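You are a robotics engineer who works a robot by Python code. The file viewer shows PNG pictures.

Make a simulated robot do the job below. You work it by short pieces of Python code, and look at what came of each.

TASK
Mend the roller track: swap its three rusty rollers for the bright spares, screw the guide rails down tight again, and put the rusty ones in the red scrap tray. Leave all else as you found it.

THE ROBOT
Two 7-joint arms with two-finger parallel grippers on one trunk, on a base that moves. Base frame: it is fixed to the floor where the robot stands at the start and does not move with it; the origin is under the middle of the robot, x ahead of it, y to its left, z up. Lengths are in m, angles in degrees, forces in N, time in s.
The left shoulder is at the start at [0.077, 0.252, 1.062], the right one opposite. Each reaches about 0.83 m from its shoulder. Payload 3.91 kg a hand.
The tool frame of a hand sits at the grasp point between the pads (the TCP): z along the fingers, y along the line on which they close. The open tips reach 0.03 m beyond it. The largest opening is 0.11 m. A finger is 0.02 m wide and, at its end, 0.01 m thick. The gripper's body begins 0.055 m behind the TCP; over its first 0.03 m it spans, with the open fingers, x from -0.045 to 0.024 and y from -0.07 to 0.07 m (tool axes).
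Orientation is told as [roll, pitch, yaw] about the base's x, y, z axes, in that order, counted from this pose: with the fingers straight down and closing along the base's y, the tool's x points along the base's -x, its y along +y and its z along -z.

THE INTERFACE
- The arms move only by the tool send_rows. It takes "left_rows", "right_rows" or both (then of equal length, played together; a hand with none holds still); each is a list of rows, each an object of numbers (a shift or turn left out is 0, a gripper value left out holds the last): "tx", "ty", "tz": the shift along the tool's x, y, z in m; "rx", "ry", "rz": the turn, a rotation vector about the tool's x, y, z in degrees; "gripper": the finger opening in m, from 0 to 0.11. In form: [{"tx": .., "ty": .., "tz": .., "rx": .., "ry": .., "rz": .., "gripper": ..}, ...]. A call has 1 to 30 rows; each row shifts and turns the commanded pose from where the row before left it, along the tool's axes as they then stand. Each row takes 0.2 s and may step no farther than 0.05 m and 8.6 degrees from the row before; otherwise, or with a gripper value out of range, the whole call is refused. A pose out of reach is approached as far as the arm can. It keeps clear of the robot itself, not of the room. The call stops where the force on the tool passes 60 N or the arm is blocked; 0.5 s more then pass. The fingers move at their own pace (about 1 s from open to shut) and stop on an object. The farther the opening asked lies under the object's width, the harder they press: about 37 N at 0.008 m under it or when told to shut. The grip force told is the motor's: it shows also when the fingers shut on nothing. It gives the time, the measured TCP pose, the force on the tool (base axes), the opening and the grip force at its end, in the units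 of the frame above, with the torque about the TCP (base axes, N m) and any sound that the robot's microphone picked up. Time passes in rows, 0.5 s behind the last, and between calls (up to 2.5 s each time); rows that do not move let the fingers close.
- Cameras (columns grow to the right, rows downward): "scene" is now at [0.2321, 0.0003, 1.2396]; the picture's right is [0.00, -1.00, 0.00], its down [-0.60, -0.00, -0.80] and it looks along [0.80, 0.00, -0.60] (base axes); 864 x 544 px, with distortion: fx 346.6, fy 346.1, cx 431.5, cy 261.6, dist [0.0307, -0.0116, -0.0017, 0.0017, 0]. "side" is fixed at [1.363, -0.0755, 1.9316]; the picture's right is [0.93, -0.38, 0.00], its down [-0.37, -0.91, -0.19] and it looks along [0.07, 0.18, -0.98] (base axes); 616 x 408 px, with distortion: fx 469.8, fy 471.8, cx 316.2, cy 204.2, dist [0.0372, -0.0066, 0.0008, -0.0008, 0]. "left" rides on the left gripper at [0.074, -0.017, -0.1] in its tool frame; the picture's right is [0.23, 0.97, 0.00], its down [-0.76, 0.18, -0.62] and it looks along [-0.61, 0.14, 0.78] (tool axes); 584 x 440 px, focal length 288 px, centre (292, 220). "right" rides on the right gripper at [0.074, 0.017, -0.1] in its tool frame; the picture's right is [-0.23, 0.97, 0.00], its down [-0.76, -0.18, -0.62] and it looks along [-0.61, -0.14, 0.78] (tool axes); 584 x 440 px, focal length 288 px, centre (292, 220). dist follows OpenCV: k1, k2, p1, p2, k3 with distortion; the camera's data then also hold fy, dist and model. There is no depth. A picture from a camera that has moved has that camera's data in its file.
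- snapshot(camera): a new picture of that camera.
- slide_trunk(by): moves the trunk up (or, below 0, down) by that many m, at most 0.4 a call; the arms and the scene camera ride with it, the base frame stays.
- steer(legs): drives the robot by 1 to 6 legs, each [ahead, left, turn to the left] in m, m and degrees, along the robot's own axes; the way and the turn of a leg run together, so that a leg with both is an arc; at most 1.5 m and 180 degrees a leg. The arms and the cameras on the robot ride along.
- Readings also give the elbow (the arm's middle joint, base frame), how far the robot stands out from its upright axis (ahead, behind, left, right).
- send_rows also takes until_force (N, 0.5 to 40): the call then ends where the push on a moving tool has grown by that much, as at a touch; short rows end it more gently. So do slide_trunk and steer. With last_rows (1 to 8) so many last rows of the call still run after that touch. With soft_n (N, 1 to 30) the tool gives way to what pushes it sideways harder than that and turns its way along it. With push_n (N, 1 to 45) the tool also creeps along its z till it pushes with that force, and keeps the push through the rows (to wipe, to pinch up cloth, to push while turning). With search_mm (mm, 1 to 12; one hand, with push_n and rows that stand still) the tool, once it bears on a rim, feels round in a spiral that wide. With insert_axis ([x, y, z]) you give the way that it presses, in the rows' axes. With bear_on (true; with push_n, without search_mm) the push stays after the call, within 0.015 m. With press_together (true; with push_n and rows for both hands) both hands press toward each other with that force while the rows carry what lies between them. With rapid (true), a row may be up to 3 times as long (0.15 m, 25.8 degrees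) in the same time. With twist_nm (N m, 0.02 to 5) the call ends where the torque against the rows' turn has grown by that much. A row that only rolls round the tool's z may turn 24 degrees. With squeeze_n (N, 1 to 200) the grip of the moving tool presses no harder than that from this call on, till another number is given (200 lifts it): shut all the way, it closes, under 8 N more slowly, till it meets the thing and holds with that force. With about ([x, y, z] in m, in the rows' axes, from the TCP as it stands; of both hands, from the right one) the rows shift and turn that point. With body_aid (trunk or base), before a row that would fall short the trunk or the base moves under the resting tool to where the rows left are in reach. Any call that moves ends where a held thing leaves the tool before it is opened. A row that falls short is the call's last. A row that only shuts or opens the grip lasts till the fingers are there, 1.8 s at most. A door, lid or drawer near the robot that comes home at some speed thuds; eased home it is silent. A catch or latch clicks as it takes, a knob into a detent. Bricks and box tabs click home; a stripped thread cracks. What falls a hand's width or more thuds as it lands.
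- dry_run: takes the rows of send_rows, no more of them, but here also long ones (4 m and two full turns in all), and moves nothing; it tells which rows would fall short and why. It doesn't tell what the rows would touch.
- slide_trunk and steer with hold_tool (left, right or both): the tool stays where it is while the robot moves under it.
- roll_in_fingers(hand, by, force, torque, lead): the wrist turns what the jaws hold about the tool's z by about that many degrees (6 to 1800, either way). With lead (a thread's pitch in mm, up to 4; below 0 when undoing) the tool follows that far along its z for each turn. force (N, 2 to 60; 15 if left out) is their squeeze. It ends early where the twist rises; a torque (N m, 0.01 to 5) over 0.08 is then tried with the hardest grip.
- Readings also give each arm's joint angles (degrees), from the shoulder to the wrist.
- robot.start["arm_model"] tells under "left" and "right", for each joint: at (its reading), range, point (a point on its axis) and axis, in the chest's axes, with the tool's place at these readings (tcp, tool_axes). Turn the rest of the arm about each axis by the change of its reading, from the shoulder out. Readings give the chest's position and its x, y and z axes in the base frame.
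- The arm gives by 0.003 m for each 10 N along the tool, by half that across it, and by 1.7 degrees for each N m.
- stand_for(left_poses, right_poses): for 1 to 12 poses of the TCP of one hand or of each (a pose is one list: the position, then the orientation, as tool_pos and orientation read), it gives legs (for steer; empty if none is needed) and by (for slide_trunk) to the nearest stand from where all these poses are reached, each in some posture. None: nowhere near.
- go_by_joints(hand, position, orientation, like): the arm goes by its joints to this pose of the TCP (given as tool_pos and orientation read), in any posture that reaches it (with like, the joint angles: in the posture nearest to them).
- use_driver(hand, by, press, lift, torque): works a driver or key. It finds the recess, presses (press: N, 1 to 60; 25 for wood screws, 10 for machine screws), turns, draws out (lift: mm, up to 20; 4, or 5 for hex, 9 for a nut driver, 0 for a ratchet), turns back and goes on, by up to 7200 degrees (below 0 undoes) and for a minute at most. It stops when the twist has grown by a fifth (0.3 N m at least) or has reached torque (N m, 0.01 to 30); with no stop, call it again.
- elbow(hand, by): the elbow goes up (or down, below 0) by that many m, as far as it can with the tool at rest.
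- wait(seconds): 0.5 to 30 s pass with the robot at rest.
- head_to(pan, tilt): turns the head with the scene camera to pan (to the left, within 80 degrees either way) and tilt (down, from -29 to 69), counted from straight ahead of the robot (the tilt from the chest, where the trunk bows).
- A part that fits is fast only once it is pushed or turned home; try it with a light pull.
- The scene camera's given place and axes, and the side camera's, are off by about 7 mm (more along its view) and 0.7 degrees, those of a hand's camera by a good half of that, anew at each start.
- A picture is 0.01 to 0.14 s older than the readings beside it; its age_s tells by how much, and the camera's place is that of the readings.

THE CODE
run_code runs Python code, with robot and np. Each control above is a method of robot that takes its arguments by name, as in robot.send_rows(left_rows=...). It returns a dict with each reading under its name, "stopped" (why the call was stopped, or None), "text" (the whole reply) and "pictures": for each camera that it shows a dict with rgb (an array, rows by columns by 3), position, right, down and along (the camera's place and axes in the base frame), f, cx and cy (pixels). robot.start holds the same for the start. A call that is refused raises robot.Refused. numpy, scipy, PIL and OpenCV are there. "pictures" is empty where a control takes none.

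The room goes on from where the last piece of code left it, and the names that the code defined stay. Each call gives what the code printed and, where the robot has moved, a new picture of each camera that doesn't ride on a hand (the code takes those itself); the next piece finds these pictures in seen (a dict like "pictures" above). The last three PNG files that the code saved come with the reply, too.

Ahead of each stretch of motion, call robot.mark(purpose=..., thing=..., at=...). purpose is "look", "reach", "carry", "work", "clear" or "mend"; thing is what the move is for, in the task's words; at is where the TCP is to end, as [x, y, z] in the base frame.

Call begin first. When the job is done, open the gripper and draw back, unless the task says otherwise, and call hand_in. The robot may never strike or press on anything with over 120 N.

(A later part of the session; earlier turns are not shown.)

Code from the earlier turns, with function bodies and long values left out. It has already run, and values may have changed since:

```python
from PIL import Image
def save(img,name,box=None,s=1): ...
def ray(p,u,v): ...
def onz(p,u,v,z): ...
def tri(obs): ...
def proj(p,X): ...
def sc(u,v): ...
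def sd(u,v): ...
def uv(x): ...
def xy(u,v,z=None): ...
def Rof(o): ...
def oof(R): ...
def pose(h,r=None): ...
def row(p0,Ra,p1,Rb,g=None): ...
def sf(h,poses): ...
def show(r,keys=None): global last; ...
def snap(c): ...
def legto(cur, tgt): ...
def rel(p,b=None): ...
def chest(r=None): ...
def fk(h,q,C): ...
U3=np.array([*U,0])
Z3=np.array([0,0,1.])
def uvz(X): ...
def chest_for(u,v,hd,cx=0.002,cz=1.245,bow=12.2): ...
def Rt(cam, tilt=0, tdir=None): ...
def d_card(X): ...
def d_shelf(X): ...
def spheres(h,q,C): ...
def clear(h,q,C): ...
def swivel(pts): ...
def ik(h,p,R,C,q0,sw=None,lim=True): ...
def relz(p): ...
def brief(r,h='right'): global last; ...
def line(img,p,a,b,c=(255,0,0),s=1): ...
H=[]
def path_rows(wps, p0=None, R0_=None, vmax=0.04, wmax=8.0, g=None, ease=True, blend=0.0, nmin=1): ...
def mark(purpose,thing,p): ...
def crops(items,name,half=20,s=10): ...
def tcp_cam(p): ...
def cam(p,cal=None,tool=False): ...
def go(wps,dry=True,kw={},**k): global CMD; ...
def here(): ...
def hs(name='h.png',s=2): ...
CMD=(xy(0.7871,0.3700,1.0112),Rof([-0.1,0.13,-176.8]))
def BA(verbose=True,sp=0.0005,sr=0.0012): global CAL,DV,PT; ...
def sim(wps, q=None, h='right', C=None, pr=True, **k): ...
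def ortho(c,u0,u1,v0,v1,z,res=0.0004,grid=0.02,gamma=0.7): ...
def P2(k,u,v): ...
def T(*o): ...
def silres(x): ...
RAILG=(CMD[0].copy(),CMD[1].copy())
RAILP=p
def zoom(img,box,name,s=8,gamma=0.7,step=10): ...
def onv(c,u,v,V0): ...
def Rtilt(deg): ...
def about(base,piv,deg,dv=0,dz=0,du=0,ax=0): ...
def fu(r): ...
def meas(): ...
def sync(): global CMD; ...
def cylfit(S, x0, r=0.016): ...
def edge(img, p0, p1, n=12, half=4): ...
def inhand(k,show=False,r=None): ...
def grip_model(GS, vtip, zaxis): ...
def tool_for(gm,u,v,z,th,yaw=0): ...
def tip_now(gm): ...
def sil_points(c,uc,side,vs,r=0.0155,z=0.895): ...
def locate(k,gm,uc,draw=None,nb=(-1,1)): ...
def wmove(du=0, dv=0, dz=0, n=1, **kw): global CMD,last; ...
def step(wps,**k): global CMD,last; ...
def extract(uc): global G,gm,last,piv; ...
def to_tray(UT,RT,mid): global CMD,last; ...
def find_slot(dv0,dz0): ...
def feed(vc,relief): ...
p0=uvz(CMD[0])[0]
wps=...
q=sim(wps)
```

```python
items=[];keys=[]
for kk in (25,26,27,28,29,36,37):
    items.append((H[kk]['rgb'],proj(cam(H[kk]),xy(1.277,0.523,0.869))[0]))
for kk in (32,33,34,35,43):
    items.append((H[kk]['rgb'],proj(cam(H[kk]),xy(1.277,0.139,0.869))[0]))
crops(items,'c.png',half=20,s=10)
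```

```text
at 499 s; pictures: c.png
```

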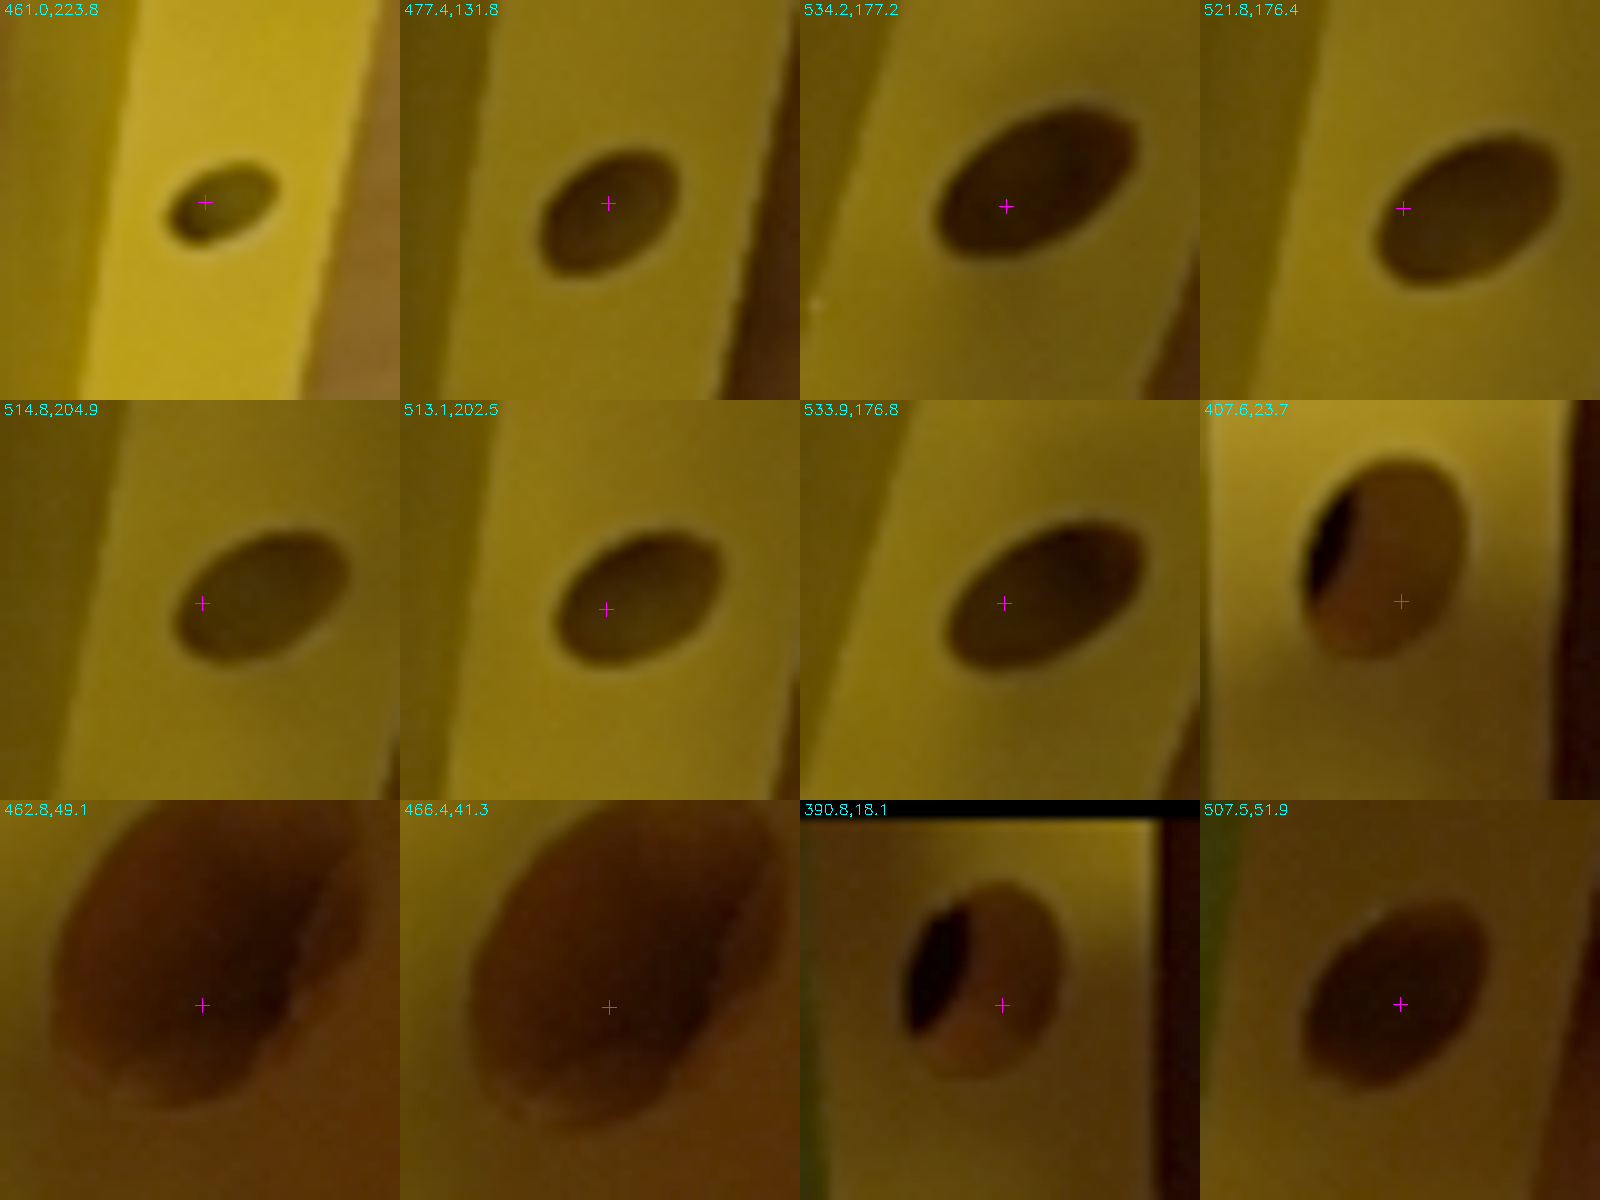

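```python
ks=(25,26,27,28,29,36,37,32,33,34,35,43)
cen=[(223,205),(609,214),(1036,183),(1468,211),(261,598),(638,599),(1046,596),(1386,559),None,None,(985,981),(1395,995)]
res={'w':[],'r':[]}
for i,(kk,c) in enumerate(zip(ks,cen)):
    if c is None: continue
    u,v=items[i][1];u0,v0=int(round(u))-20,int(round(v))-20
    px=(u0+(c[0]-400*(i%4))/10-.5,v0+(c[1]-400*(i//4))/10-.5)
    res['w' if i<7 else 'r'].append((kk,px))
    print(kk,np.round(px,1),uvz(onz(cam(H[kk]),*px,0.869))[0],uvz(onz(cam(H[kk]),*px,0.870))[0])
```

```text
25 [462.8 224. ] [1.2786 0.5236 0.869 ] [1.278  0.5227 0.87  ]
26 [477.4 132.9] [1.2771 0.5239 0.869 ] [1.2766 0.5233 0.87  ]
27 [537.1 174.8] [1.2782 0.5217 0.869 ] [1.2773 0.521  0.87  ]
28 [528.3 176.6] [1.2807 0.5239 0.869 ] [1.2799 0.5233 0.87  ]
29 [520.6 204.3] [1.2804 0.5233 0.869 ] [1.2797 0.5225 0.87  ]
36 [516.3 201.4] [1.2788 0.5226 0.869 ] [1.2781 0.522  0.87  ]
37 [538.1 176.1] [1.2791 0.523  0.869 ] [1.2783 0.5222 0.87  ]
32 [406.1  19.4] [1.2761 0.1367 0.869 ] [1.2758 0.1365 0.87  ]
35 [389.   15.6] [1.276  0.1374 0.869 ] [1.2758 0.1373 0.87  ]
43 [507.  51.] [1.2766 0.1384 0.869 ] [1.276  0.1381 0.87  ]
at 499 s; pictures: none, as the robot has not moved
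```

```python
p0=uvz(CMD[0])[0]
mark('clear','bright spare roller',xy(p0[0],p0[1],0.96))
r=robot.send_rows(right_rows=[dict(gripper=0.042),{}]);brief(r)
r=go([(xy(p0[0],p0[1],0.965),Rt(90))],vmax=0.025)
hs('h.png')
```

```text
t 499.6 stop None | uvz [0.8687 0.4836 0.9165] o [0.5, -0.2, -67.3] F [0.5, 1.5, 0.5] M [-0.01, 0.01, -0.02] w 0.0422 0.1
   q [  80.7  133.1 -129.9   71.7  -47.7   46.6 -161.6] sw -34 clr [0.102 0.147 0.095]
   >> right joints allow a turn about the tool's z of: [360.0, -20.0]
   >> stops so far: 2, the hardest at 96 N
t 500.8 stop None | uvz [0.8689 0.4824 0.9664] o [-0.3, -0.2, -66.8] F [0.4, 0.8, 0.4] M [0.01, -0.01, 0.0] w 0.0422 0.0
   q [  72.9  136.7 -122.4   75.8  -47.2   50.  -161.2] sw -34 clr [0.131 0.147 0.096]
   >> right joints allow a turn about the tool's z of: [360.0, -20.0]
   >> stops so far: 2, the hardest at 96 N
H 60 [0.8673 0.4843 0.9644] [ -0.26  -0.3  -66.84]
at 501 s; pictures: scene, side, h.png
```

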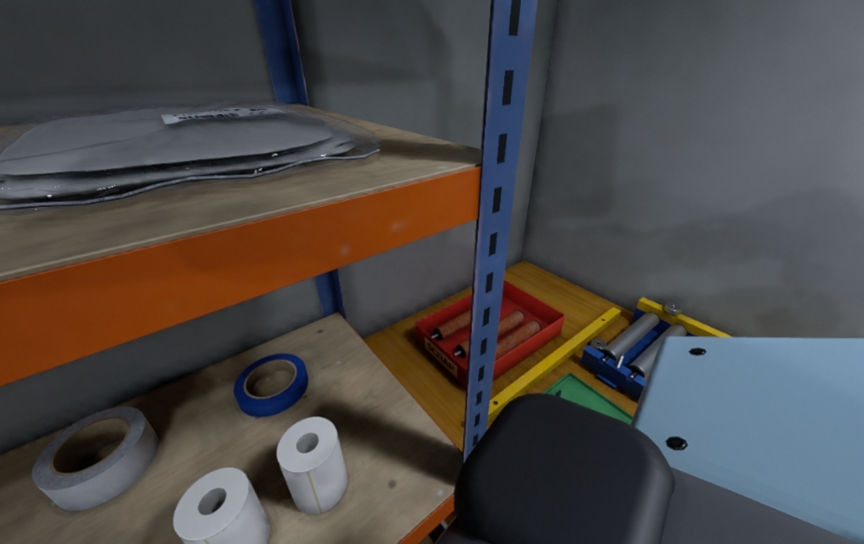

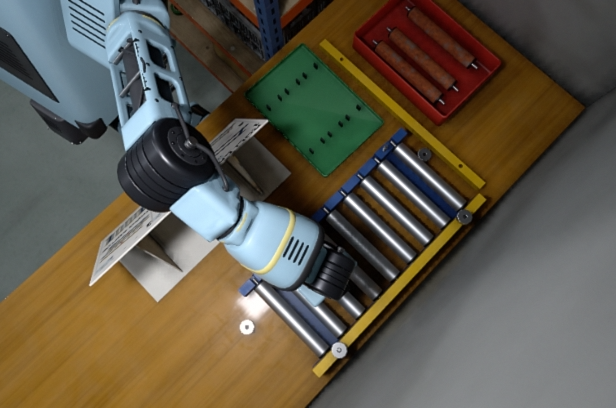

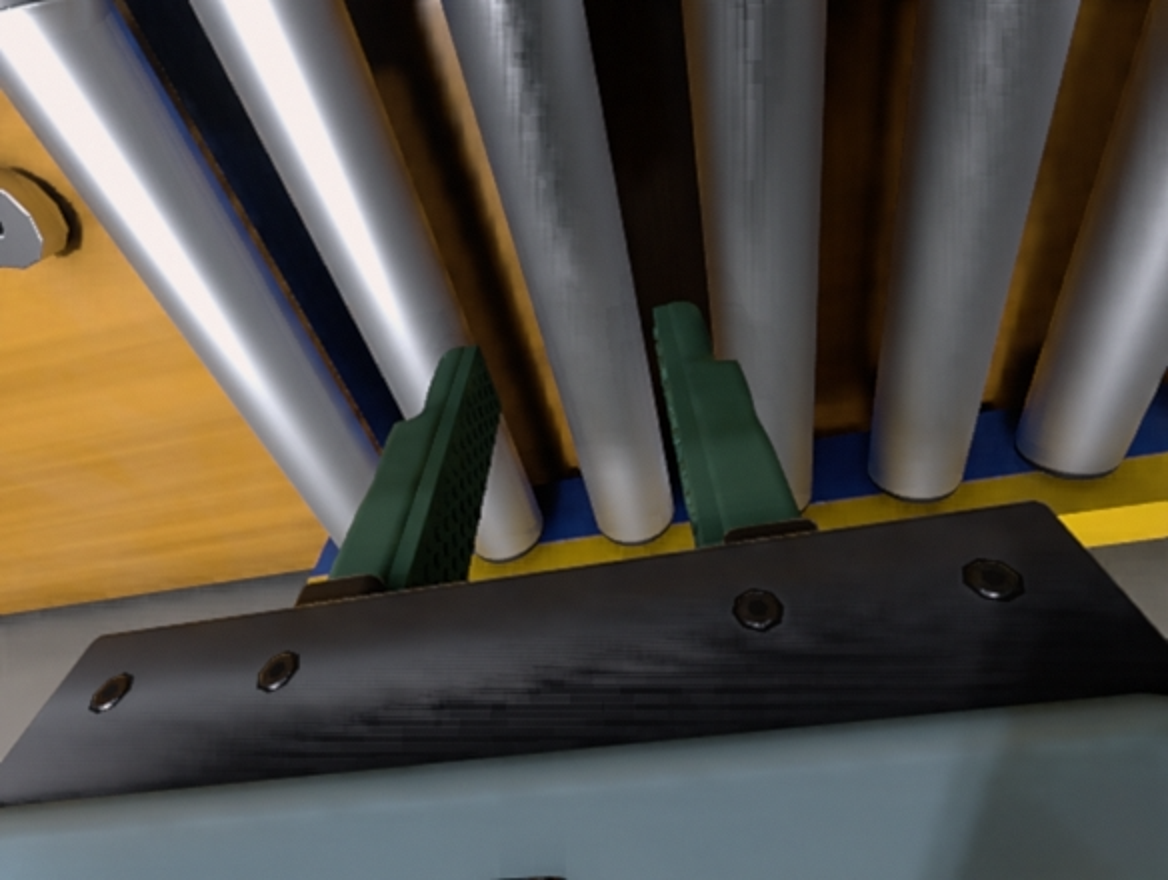

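```python
RG=(xy(1.277,0.3305,0.8905),Rt(90.3))
mark('reach','guide rail',RG[0])
wps=[(xy(0.90,0.46,0.99),Rt(90),0.036),(xy(1.05,0.38,1.0),Rt(90),0.034),(xy(1.25,0.335,0.99),Rt(90.3),0.034),(xy(1.277,0.3305,0.945),Rt(90.3),0.034)]
r=go(wps,vmax=0.035,blend=0.8)
hs('h.png')
SIDE0=dict(robot.snapshot(camera='side')['pictures']['side'])
zoom(SIDE0['rgb'],(230,110,430,320),'z.png',s=6)
```

```text
t 504.1 stop None | uvz [1.2761 0.3256 0.942 ] o [-0.4, -0.2, -66.5] F [0.4, -0.2, 0.1] M [0.01, 0.03, 0.01] w 0.0343 0.0
   q [ 22.  105.6 -51.   87.6 -68.8  52.6 -96.2] sw -49 clr [0.11  0.143 0.254]
   >> right joints allow a turn about the tool's z of: [350.0, -70.0]
   >> stops so far: 2, the hardest at 96 N
H 61 [1.2762 0.3262 0.9408] [ -0.47  -0.07 -66.39]
at 504 s; pictures: scene, side, h.png, z.png
```

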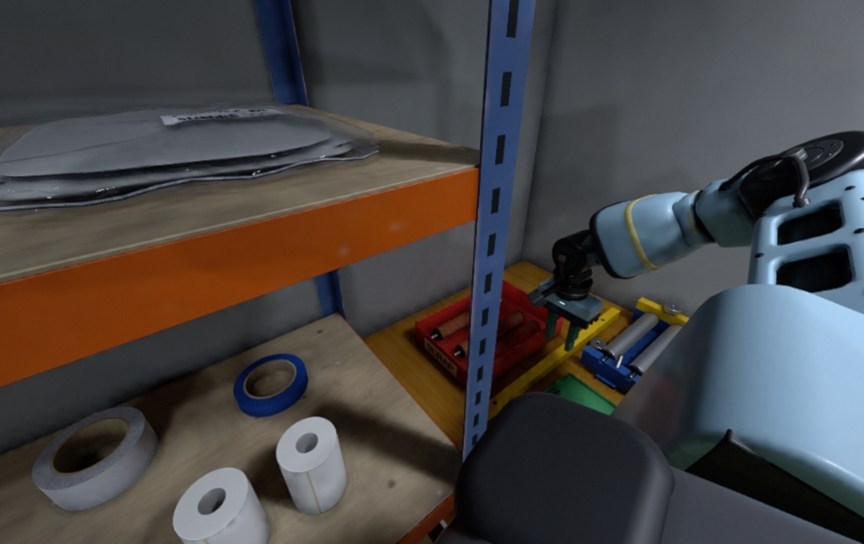

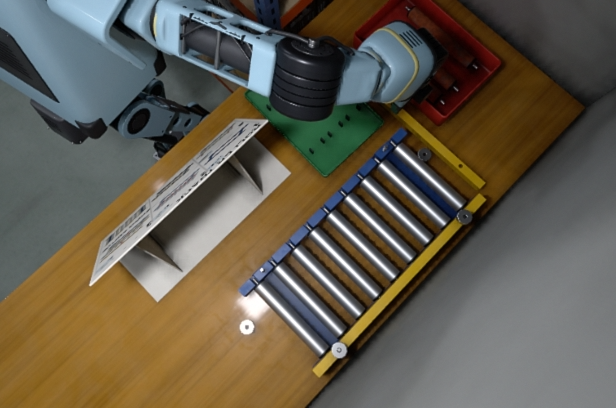

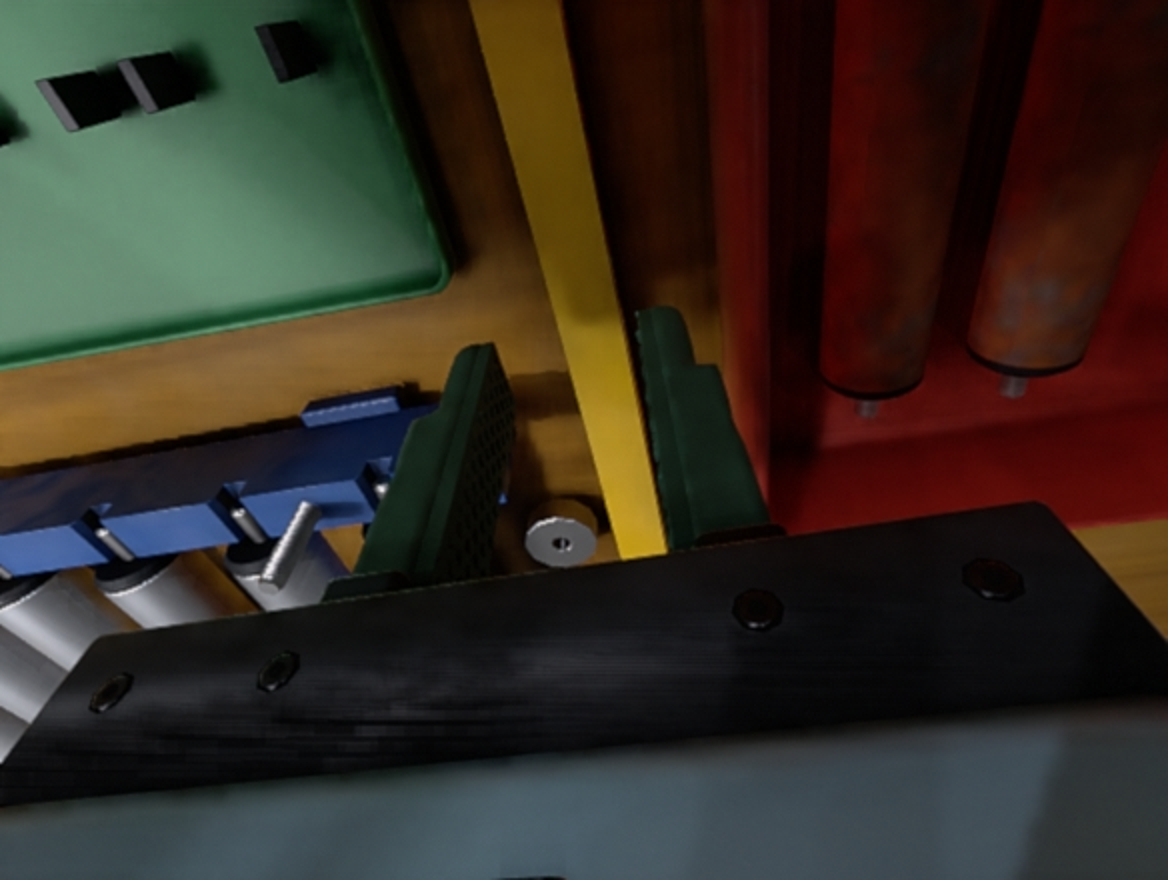

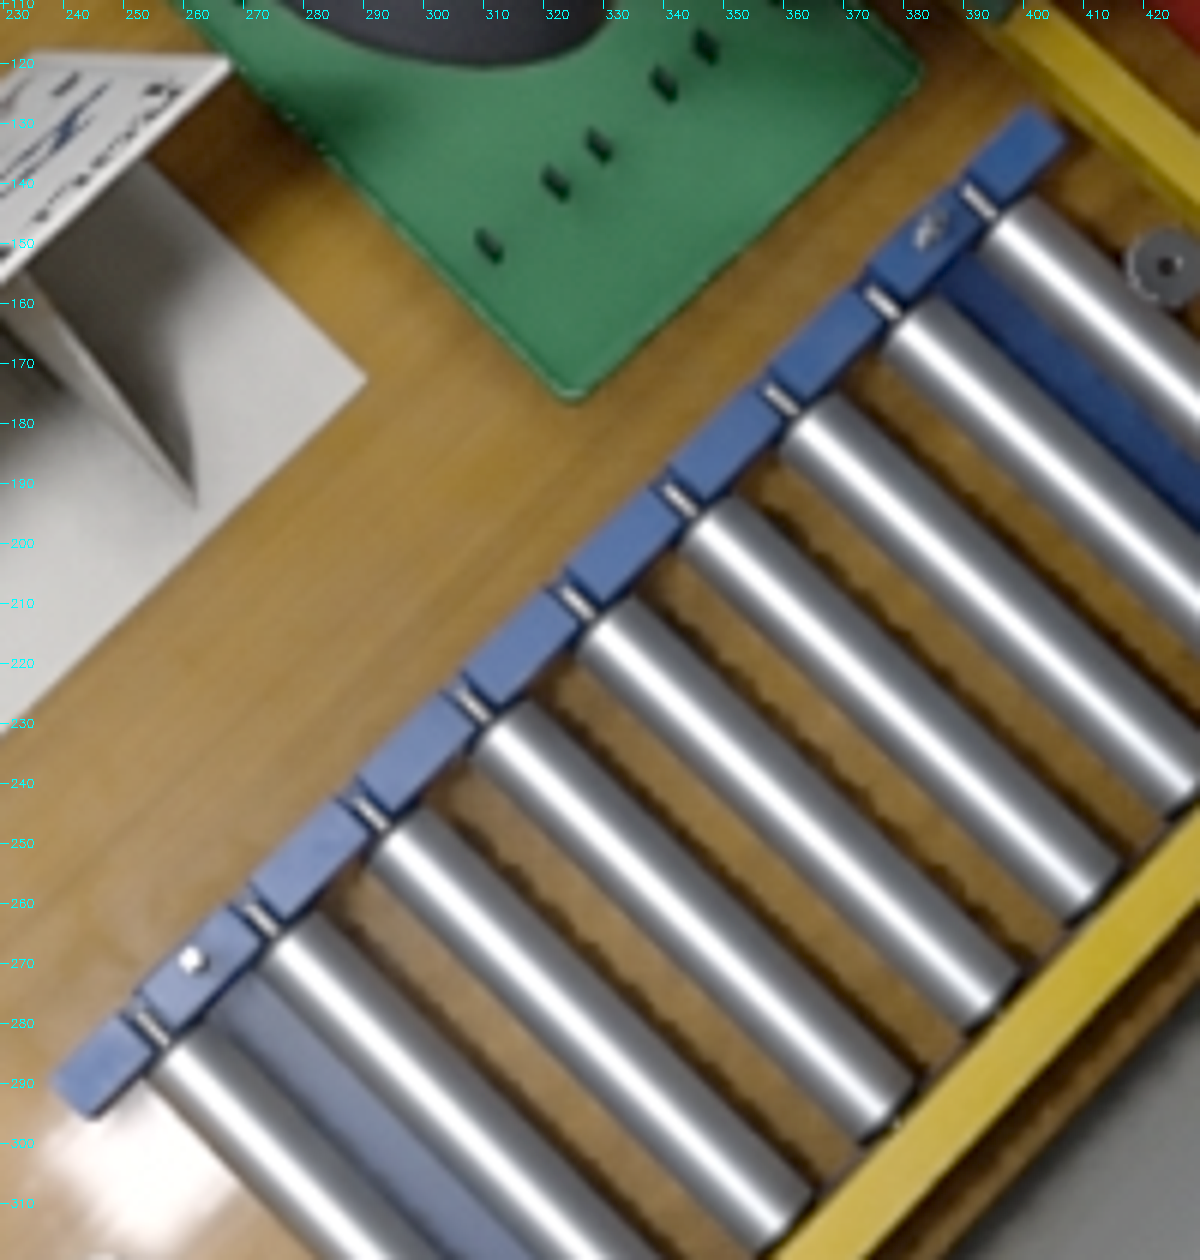

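```python
sync()
r=go([(xy(1.277,0.3305,0.905),Rt(90.3))],vmax=0.015)
sync()
r=go([RG],vmax=0.005,kw=dict(until_force=8),ease=False)
hs('h.png');print(uvz(meas()[0]))
```

```text
synced [1.2762 0.3259 0.941 ] [ -0.44  -0.13 -66.44]
t 505.3 stop None | uvz [1.2774 0.3324 0.9071] o [0.3, -0.1, -67.0] F [-0.3, -0.9, -0.6] M [0.0, -0.05, 0.01] w 0.0343 0.1
   q [ 20.9 100.9 -51.6  83.5 -70.4  50.1 -96.9] sw -49 clr [0.09  0.141 0.247]
   >> right joints allow a turn about the tool's z of: [350.0, -70.0]
   >> stops so far: 2, the hardest at 96 N
   synced [1.2771 0.3335 0.9064] [  0.31  -0.04 -66.99]
t 506.4 stop None | uvz [1.2788 0.3287 0.8915] o [-0.1, 0.3, -66.4] F [0.0, -0.1, 0.3] M [-0.01, -0.04, 0.02] w 0.0343 0.2
   q [ 20.4  98.3 -50.9  82.1 -72.1  50.5 -96.9] sw -50 clr [0.08  0.14  0.249]
   >> right joints allow a turn about the tool's z of: [350.0, -70.0]
   >> stops so far: 2, the hardest at 96 N
H 62 [1.2786 0.3297 0.8893] [ -0.06   0.36 -66.48]
[[1.2787 0.3292 0.8899]]
at 506 s; pictures: scene, side, h.png
```

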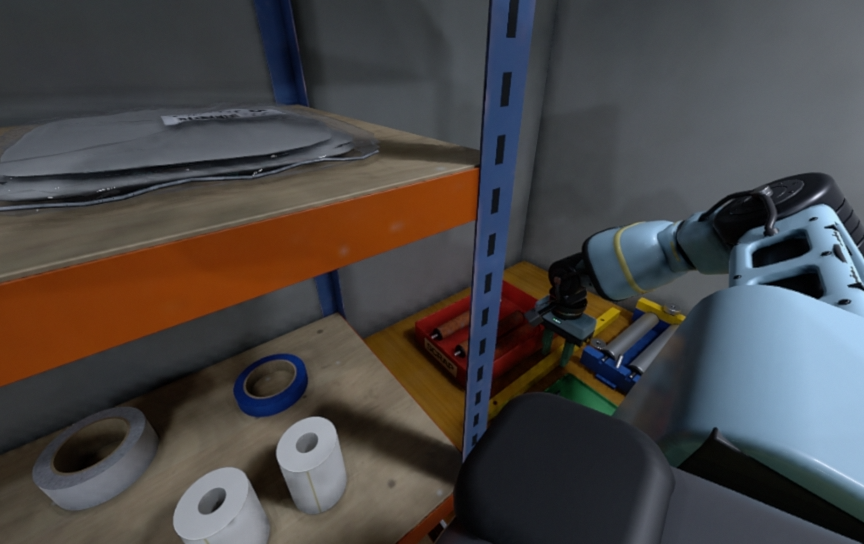

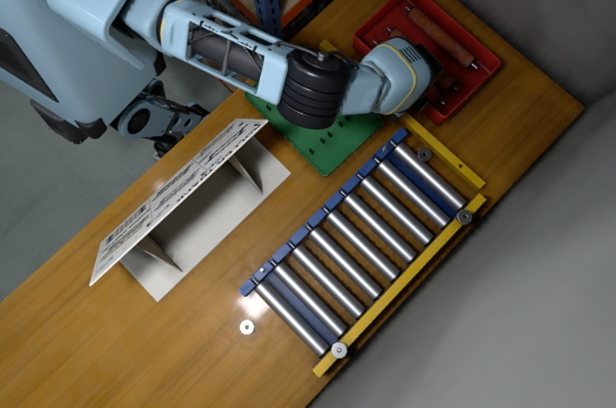

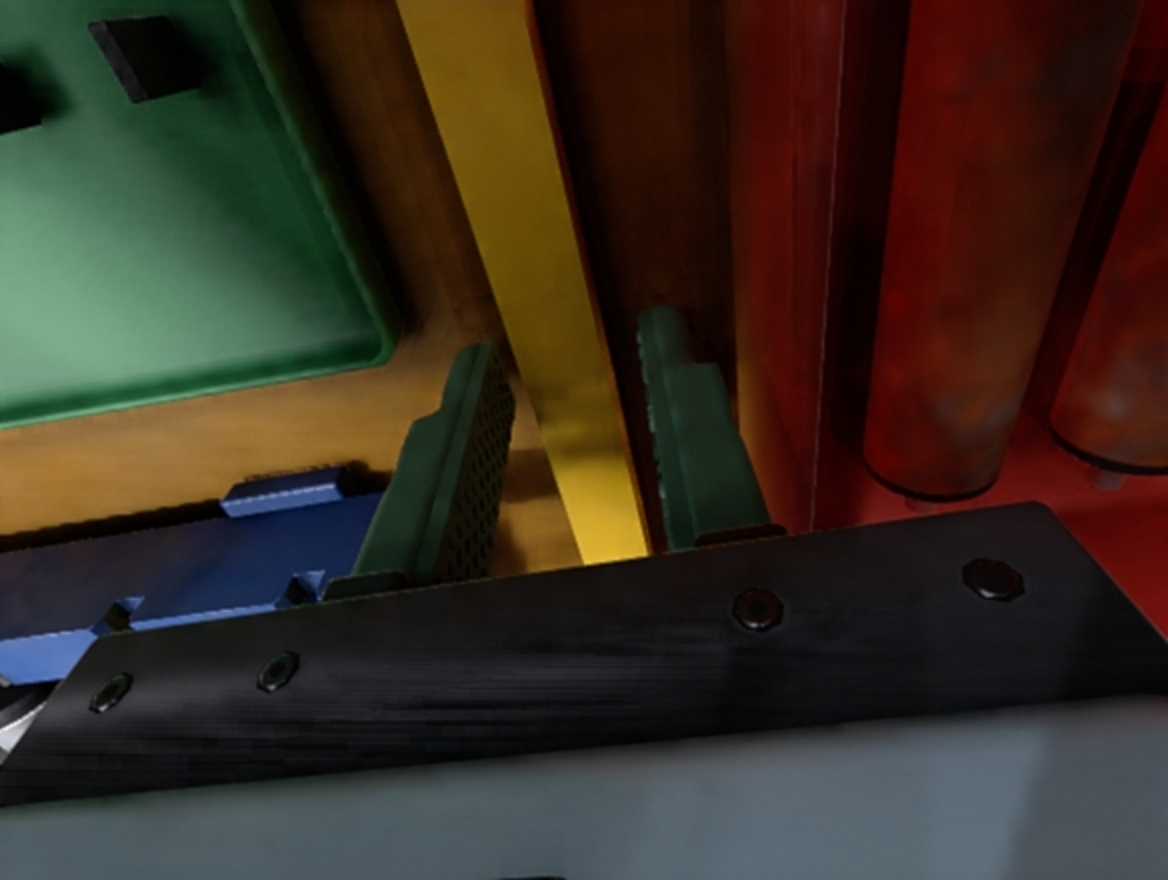

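```python
t=CMD[1].T@(-0.001*U3+0.0005*Z3)
r=robot.send_rows(right_rows=[dict(tx=float(t[0]),ty=float(t[1]),tz=float(t[2]),gripper=0.0),{},{},{},{}]);brief(r);print(fu(r))
CMD=(CMD[0]-0.001*U3+0.0005*Z3,CMD[1])
hs('h.png');GR=meas();print(uvz(GR[0]),oof(GR[1]))
k=len(H)-1
a=[ortho(cam(H[kk]),1.17,1.26,0.32,0.40,0.900,res=0.0002,grid=0.01) for kk in (23,24,k,61)]
Image.fromarray(np.hstack(a)).save('o.png')
```

```text
t 507.5 stop None | uvz [1.2765 0.3297 0.8924] o [-0.1, 0.2, -66.4] F [0.0, 0.2, -0.3] M [0.01, -0.01, 0.0] w 0.0194 37.3
   q [ 20.3  98.7 -51.2  82.4 -71.8  50.1 -97. ] sw -50 clr [0.081 0.14  0.249]
   >> right joints allow a turn about the tool's z of: [350.0, -70.0]
   >> stops so far: 2, the hardest at 96 N
('F(u,v,z)', array([ 0.1, -0.2, -0.3]), 'M(u,v,z)', array([0.01, 0.01, 0.  ]))
H 63 [1.2781 0.3294 0.8914] [  0.02   0.32 -66.47]
[[1.2773 0.3295 0.8914]] [np.float64(-0.039658927413461505), np.float64(0.2585470620280316), np.float64(-66.4362284977346)]
at 508 s; pictures: scene, side, h.png, o.png
```

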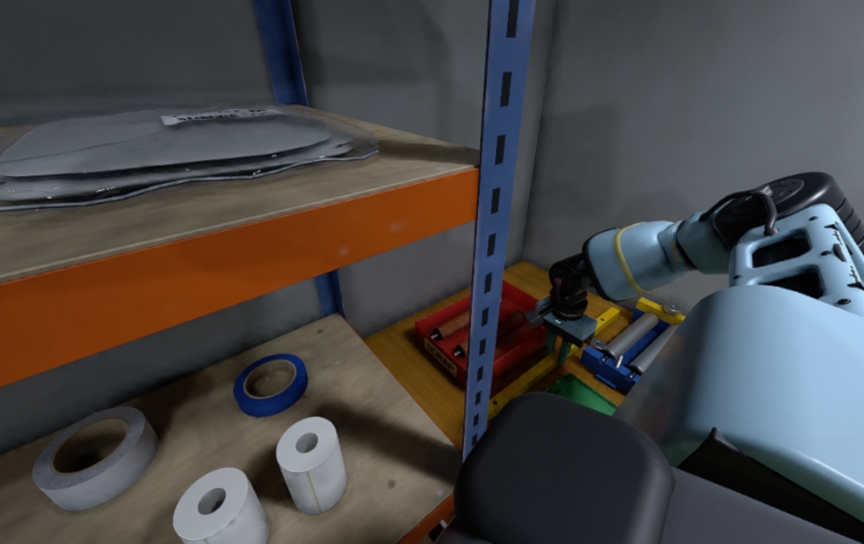

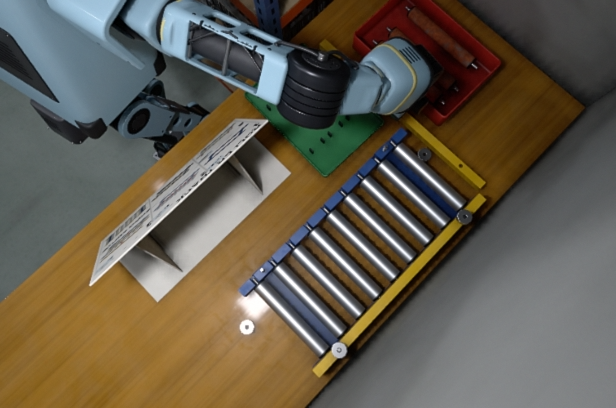

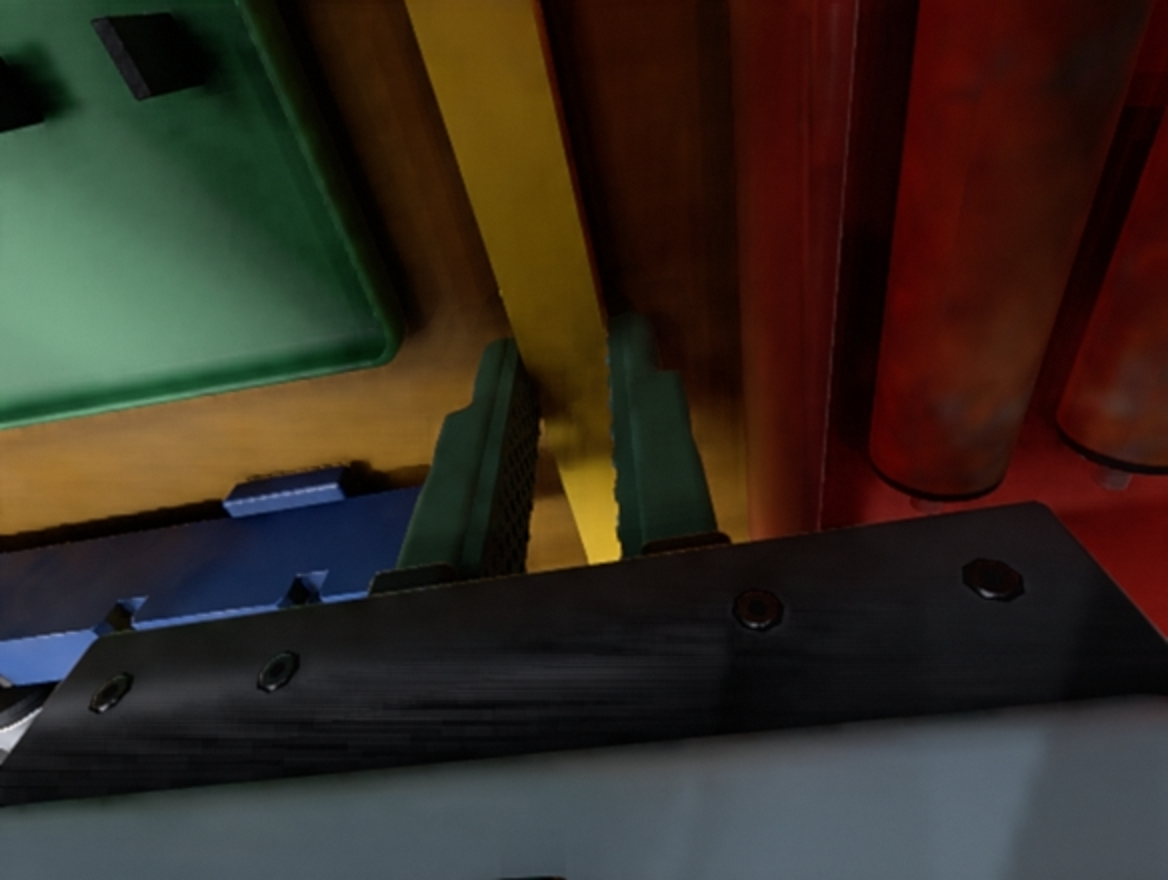

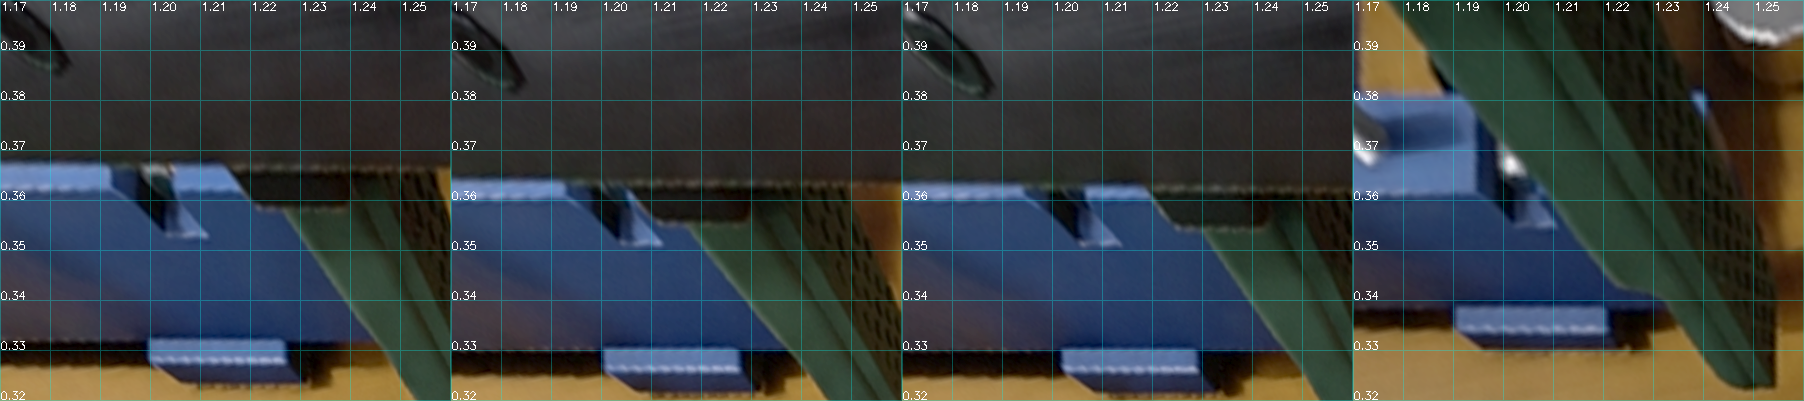

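```python
sync()
mark('carry','guide rail',xy(0.9786,0.3727,0.942))
r=go([(xy(1.277,0.33,0.905),Rt(90.3)),(xy(1.277,0.33,0.96),Rt(90))],vmax=0.018);print(fu(r))
r=go([(xy(1.275,0.332,1.005),Rt(88)),(xy(0.99,0.371,1.008),Rt(2)),(xy(0.9786,0.3727,0.990),Rt(0))],vmax=0.025,wmax=6,blend=0.6);print(fu(r))
hs('h.png');print(uvz(meas()[0]),oof(meas()[1]))
SIDE1=dict(robot.snapshot(camera='side')['pictures']['side'])
zoom(SIDE1['rgb'],(230,110,430,320),'z.png',s=6)
```

```text
synced [1.2773 0.3295 0.8914] [ -0.04   0.26 -66.44]
t 509.0 stop None | uvz [1.2753 0.3284 0.9608] o [-0.2, -0.2, -66.8] F [-0.8, 0.2, -2.4] M [-0.01, 0.01, -0.03] w 0.0194 36.4
   q [ 22.7 107.8 -50.9  88.1 -66.9  53.5 -97. ] sw -49 clr [0.118 0.143 0.251]
   >> right joints allow a turn about the tool's z of: [340.0, -70.0]
   >> stops so far: 2, the hardest at 96 N
('F(u,v,z)', array([-0.7, -0.5, -2.4]), 'M(u,v,z)', array([-0.01, -0.01, -0.03]))
t 513.3 stop None | uvz [0.9772 0.3722 0.9909] o [0.3, -0.2, -157.1] F [0.0, -0.4, -2.3] M [0.01, 0.03, 0.04] w 0.0194 37.2
   q [  38.   136.9 -105.3  108.6  -34.4   28.3  -57.9] sw -16 clr [0.096 0.147 0.191]
   >> right joints allow a turn about the tool's z of: [310.0, -140.0]
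   >> stops so far: 2, the hardest at 96 N
('F(u,v,z)', array([-0.2,  0.4, -2.3]), 'M(u,v,z)', array([ 0.02, -0.02,  0.04]))
H 64 [0.9789 0.373  0.9912] [   0.19   -0.11 -157.06]
[[0.9781 0.3726 0.9906]] [np.float64(0.24588409334555922), np.float64(-0.15452444351130643), np.float64(-157.07796923377092)]
at 513 s; pictures: scene, side, h.png, z.png
```

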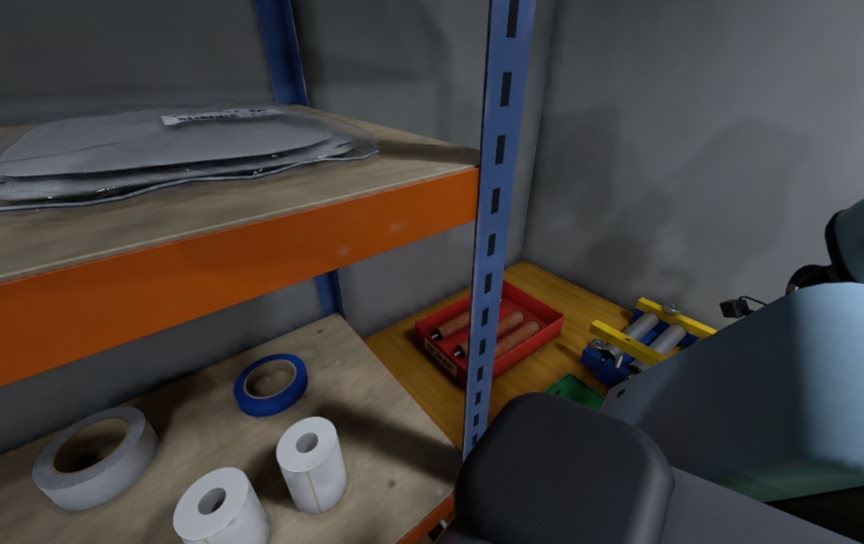

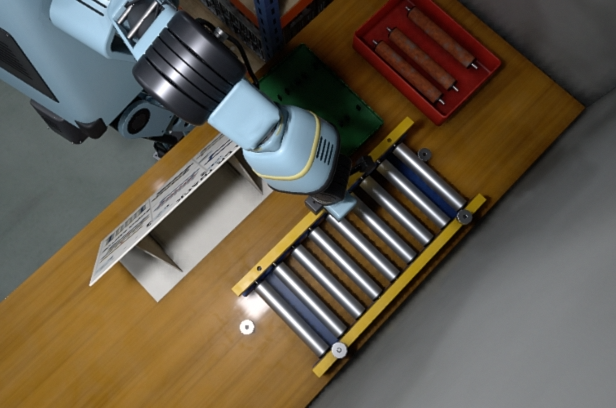

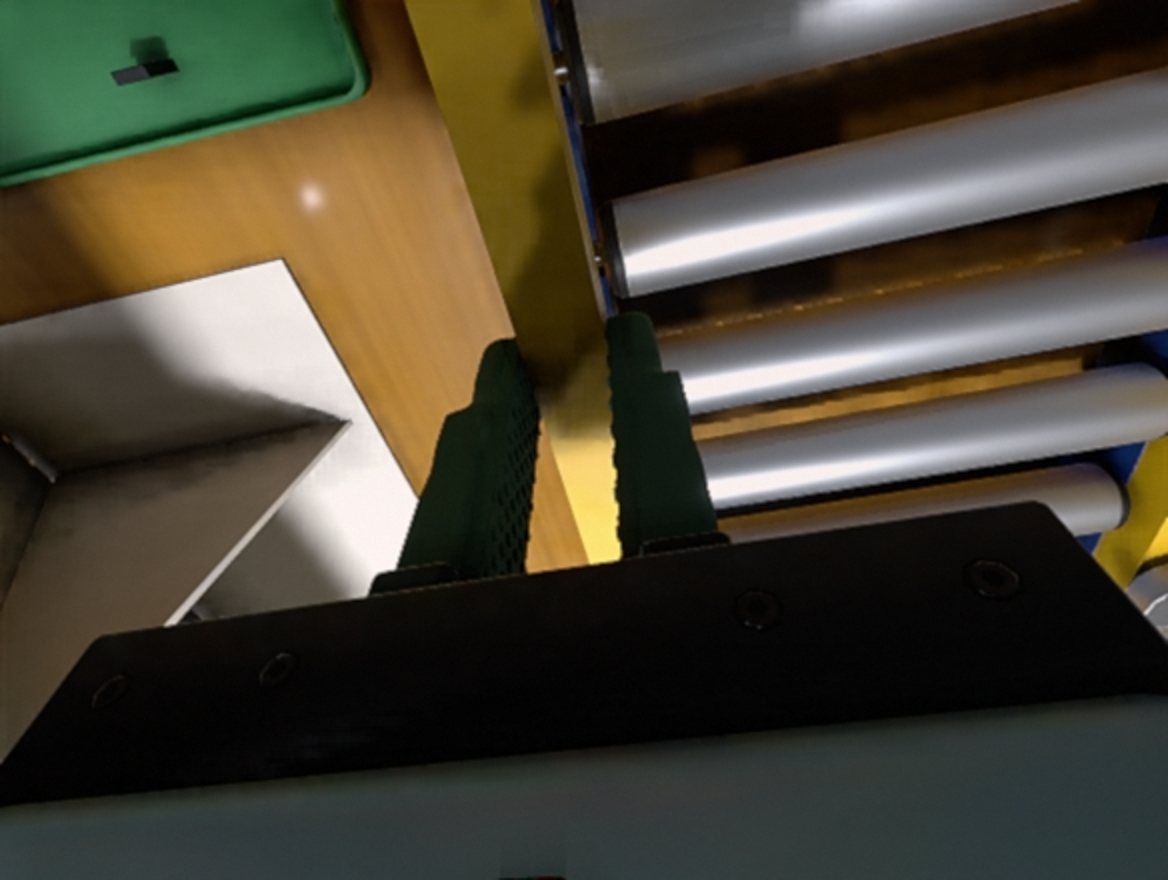

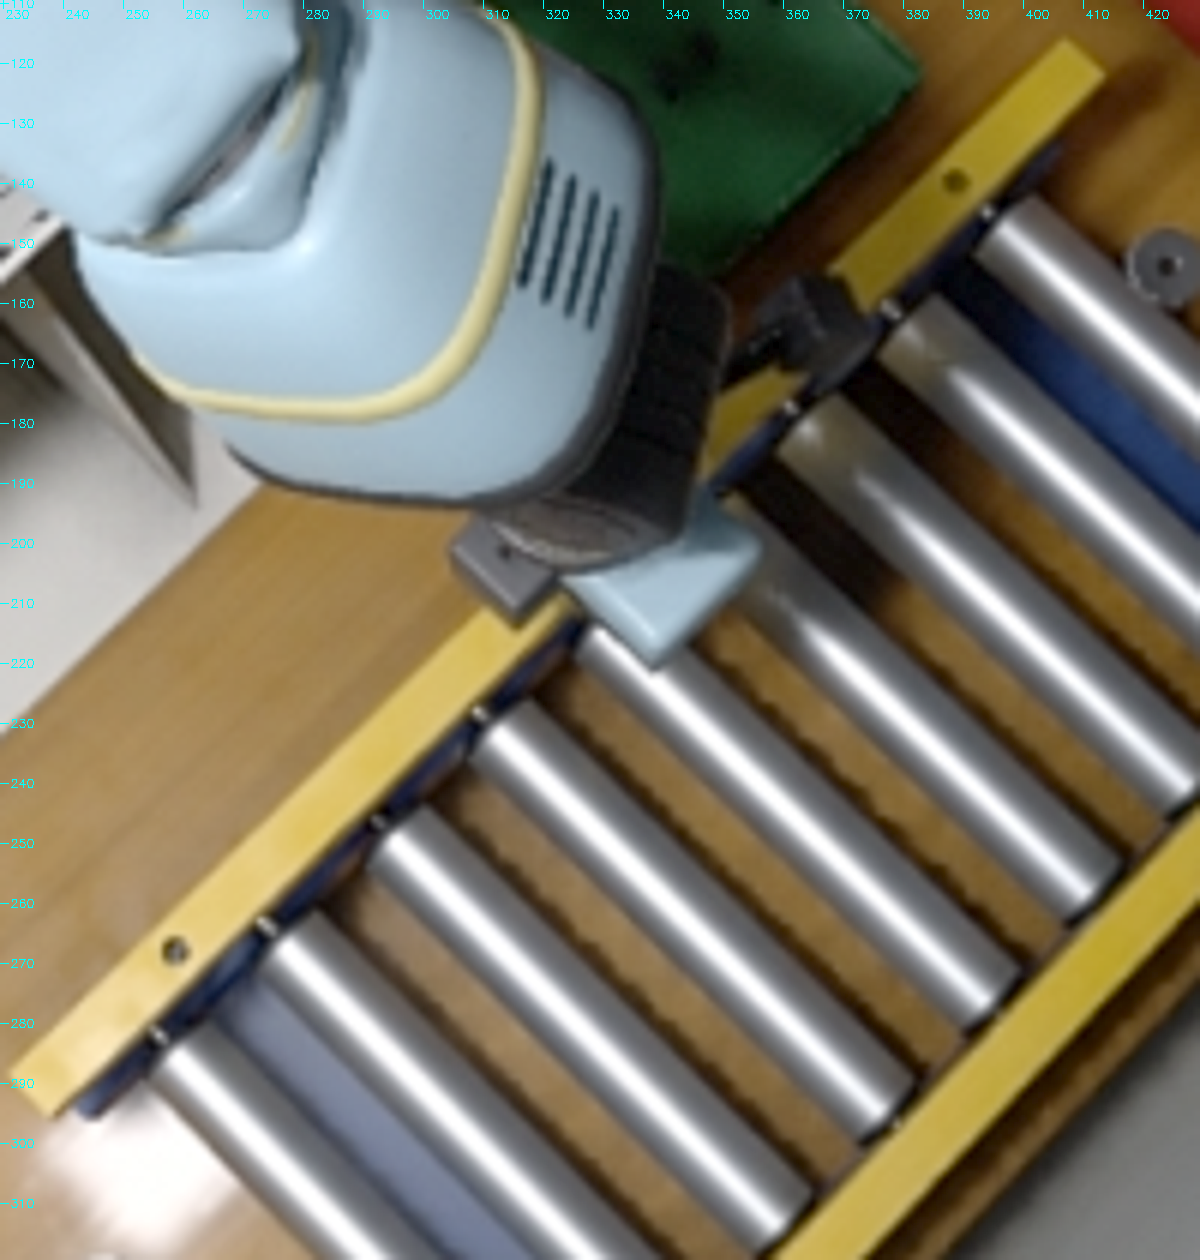

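```python
print({k:v for k,v in SIDE0.items() if k!='rgb'})
crops([(SIDE0['rgb'],(261.3,269.5)),(SIDE0['rgb'],(385.5,146.5)),(SIDE1['rgb'],(258.7,267.7)),(SIDE1['rgb'],(388.7,139.7))],'c.png',half=8,s=25)
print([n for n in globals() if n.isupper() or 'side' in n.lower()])
for nm,px,z in (('NL',(261.3,269.5),0.9306),('NLh',(258.7,267.7),0.970),('FL',(385.5,146.5),0.9306),('FLh',(388.7,139.7),0.970)):
    print(nm,uvz(onz(SIDE0,*px,z))[0])
```

```text
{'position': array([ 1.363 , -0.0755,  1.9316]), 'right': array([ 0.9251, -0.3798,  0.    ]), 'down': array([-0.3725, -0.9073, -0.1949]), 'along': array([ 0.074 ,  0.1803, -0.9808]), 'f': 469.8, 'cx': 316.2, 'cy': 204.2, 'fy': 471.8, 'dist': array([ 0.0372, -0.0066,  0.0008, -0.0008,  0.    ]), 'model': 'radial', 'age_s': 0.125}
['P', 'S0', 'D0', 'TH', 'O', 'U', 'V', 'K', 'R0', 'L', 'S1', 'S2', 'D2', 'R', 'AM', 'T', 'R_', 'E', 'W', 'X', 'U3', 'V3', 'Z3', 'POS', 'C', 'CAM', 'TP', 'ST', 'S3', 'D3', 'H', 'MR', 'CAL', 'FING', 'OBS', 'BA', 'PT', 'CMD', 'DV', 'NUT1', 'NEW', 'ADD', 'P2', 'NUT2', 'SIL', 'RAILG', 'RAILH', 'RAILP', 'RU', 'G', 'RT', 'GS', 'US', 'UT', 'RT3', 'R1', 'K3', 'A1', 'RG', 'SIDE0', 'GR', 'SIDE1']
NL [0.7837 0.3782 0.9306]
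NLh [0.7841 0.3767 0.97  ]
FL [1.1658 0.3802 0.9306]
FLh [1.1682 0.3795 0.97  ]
at 513 s; pictures: c.png
```

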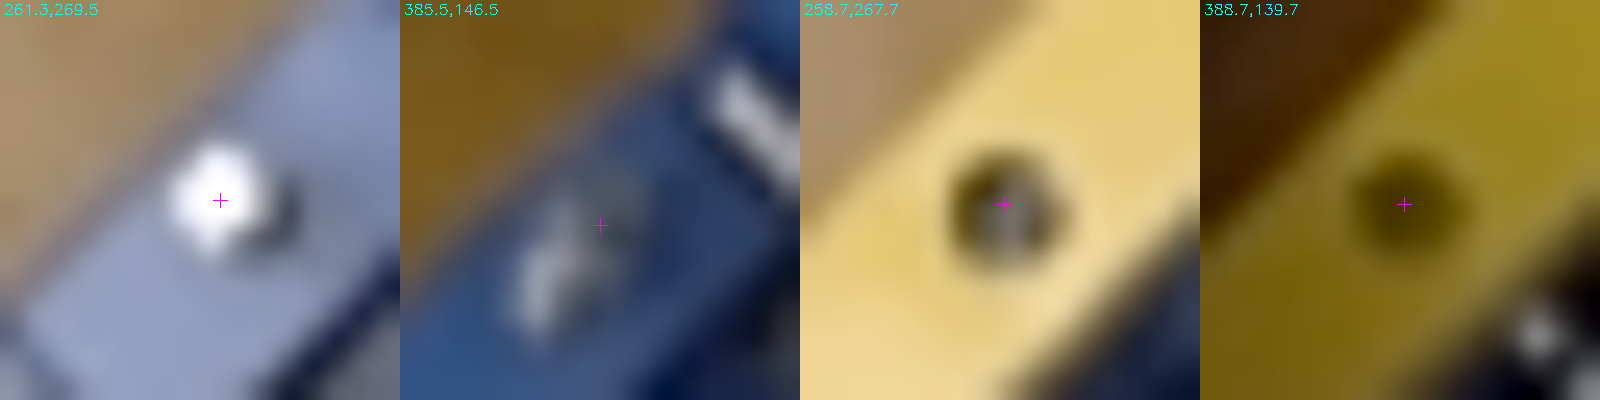

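```python
gm=dict(tip=np.zeros(3),pitch=0)
r=wmove(dv=0.0004,dz=-0.024,n=8,until_force=3)
print(r['stopped']);print(uvz(meas()[0]),oof(meas()[1]))
SIDE2=dict(robot.snapshot(camera='side')['pictures']['side'])
zoom(SIDE2['rgb'],(230,110,430,320),'z.png',s=6)
```

```text
t 515.4 stopped ('F(u,v,z)', array([-0. , -0.2, -2.1]), 'M(u,v,z)', array([-0.02,  0.01, -0.01])) (array([0.9787, 0.3744, 0.9737]), np.float64(-0.13), np.float64(-90.03)) []
stopped in row 8 (right hand): the force on the tool changed by as much as was asked; the commanded pose now lies on the row's line, as far along as the tool got
[[0.9787 0.3744 0.9737]] [np.float64(0.2693789541310286), np.float64(-0.12776629181147803), np.float64(-157.02679064806375)]
at 515 s; pictures: scene, side, z.png
```

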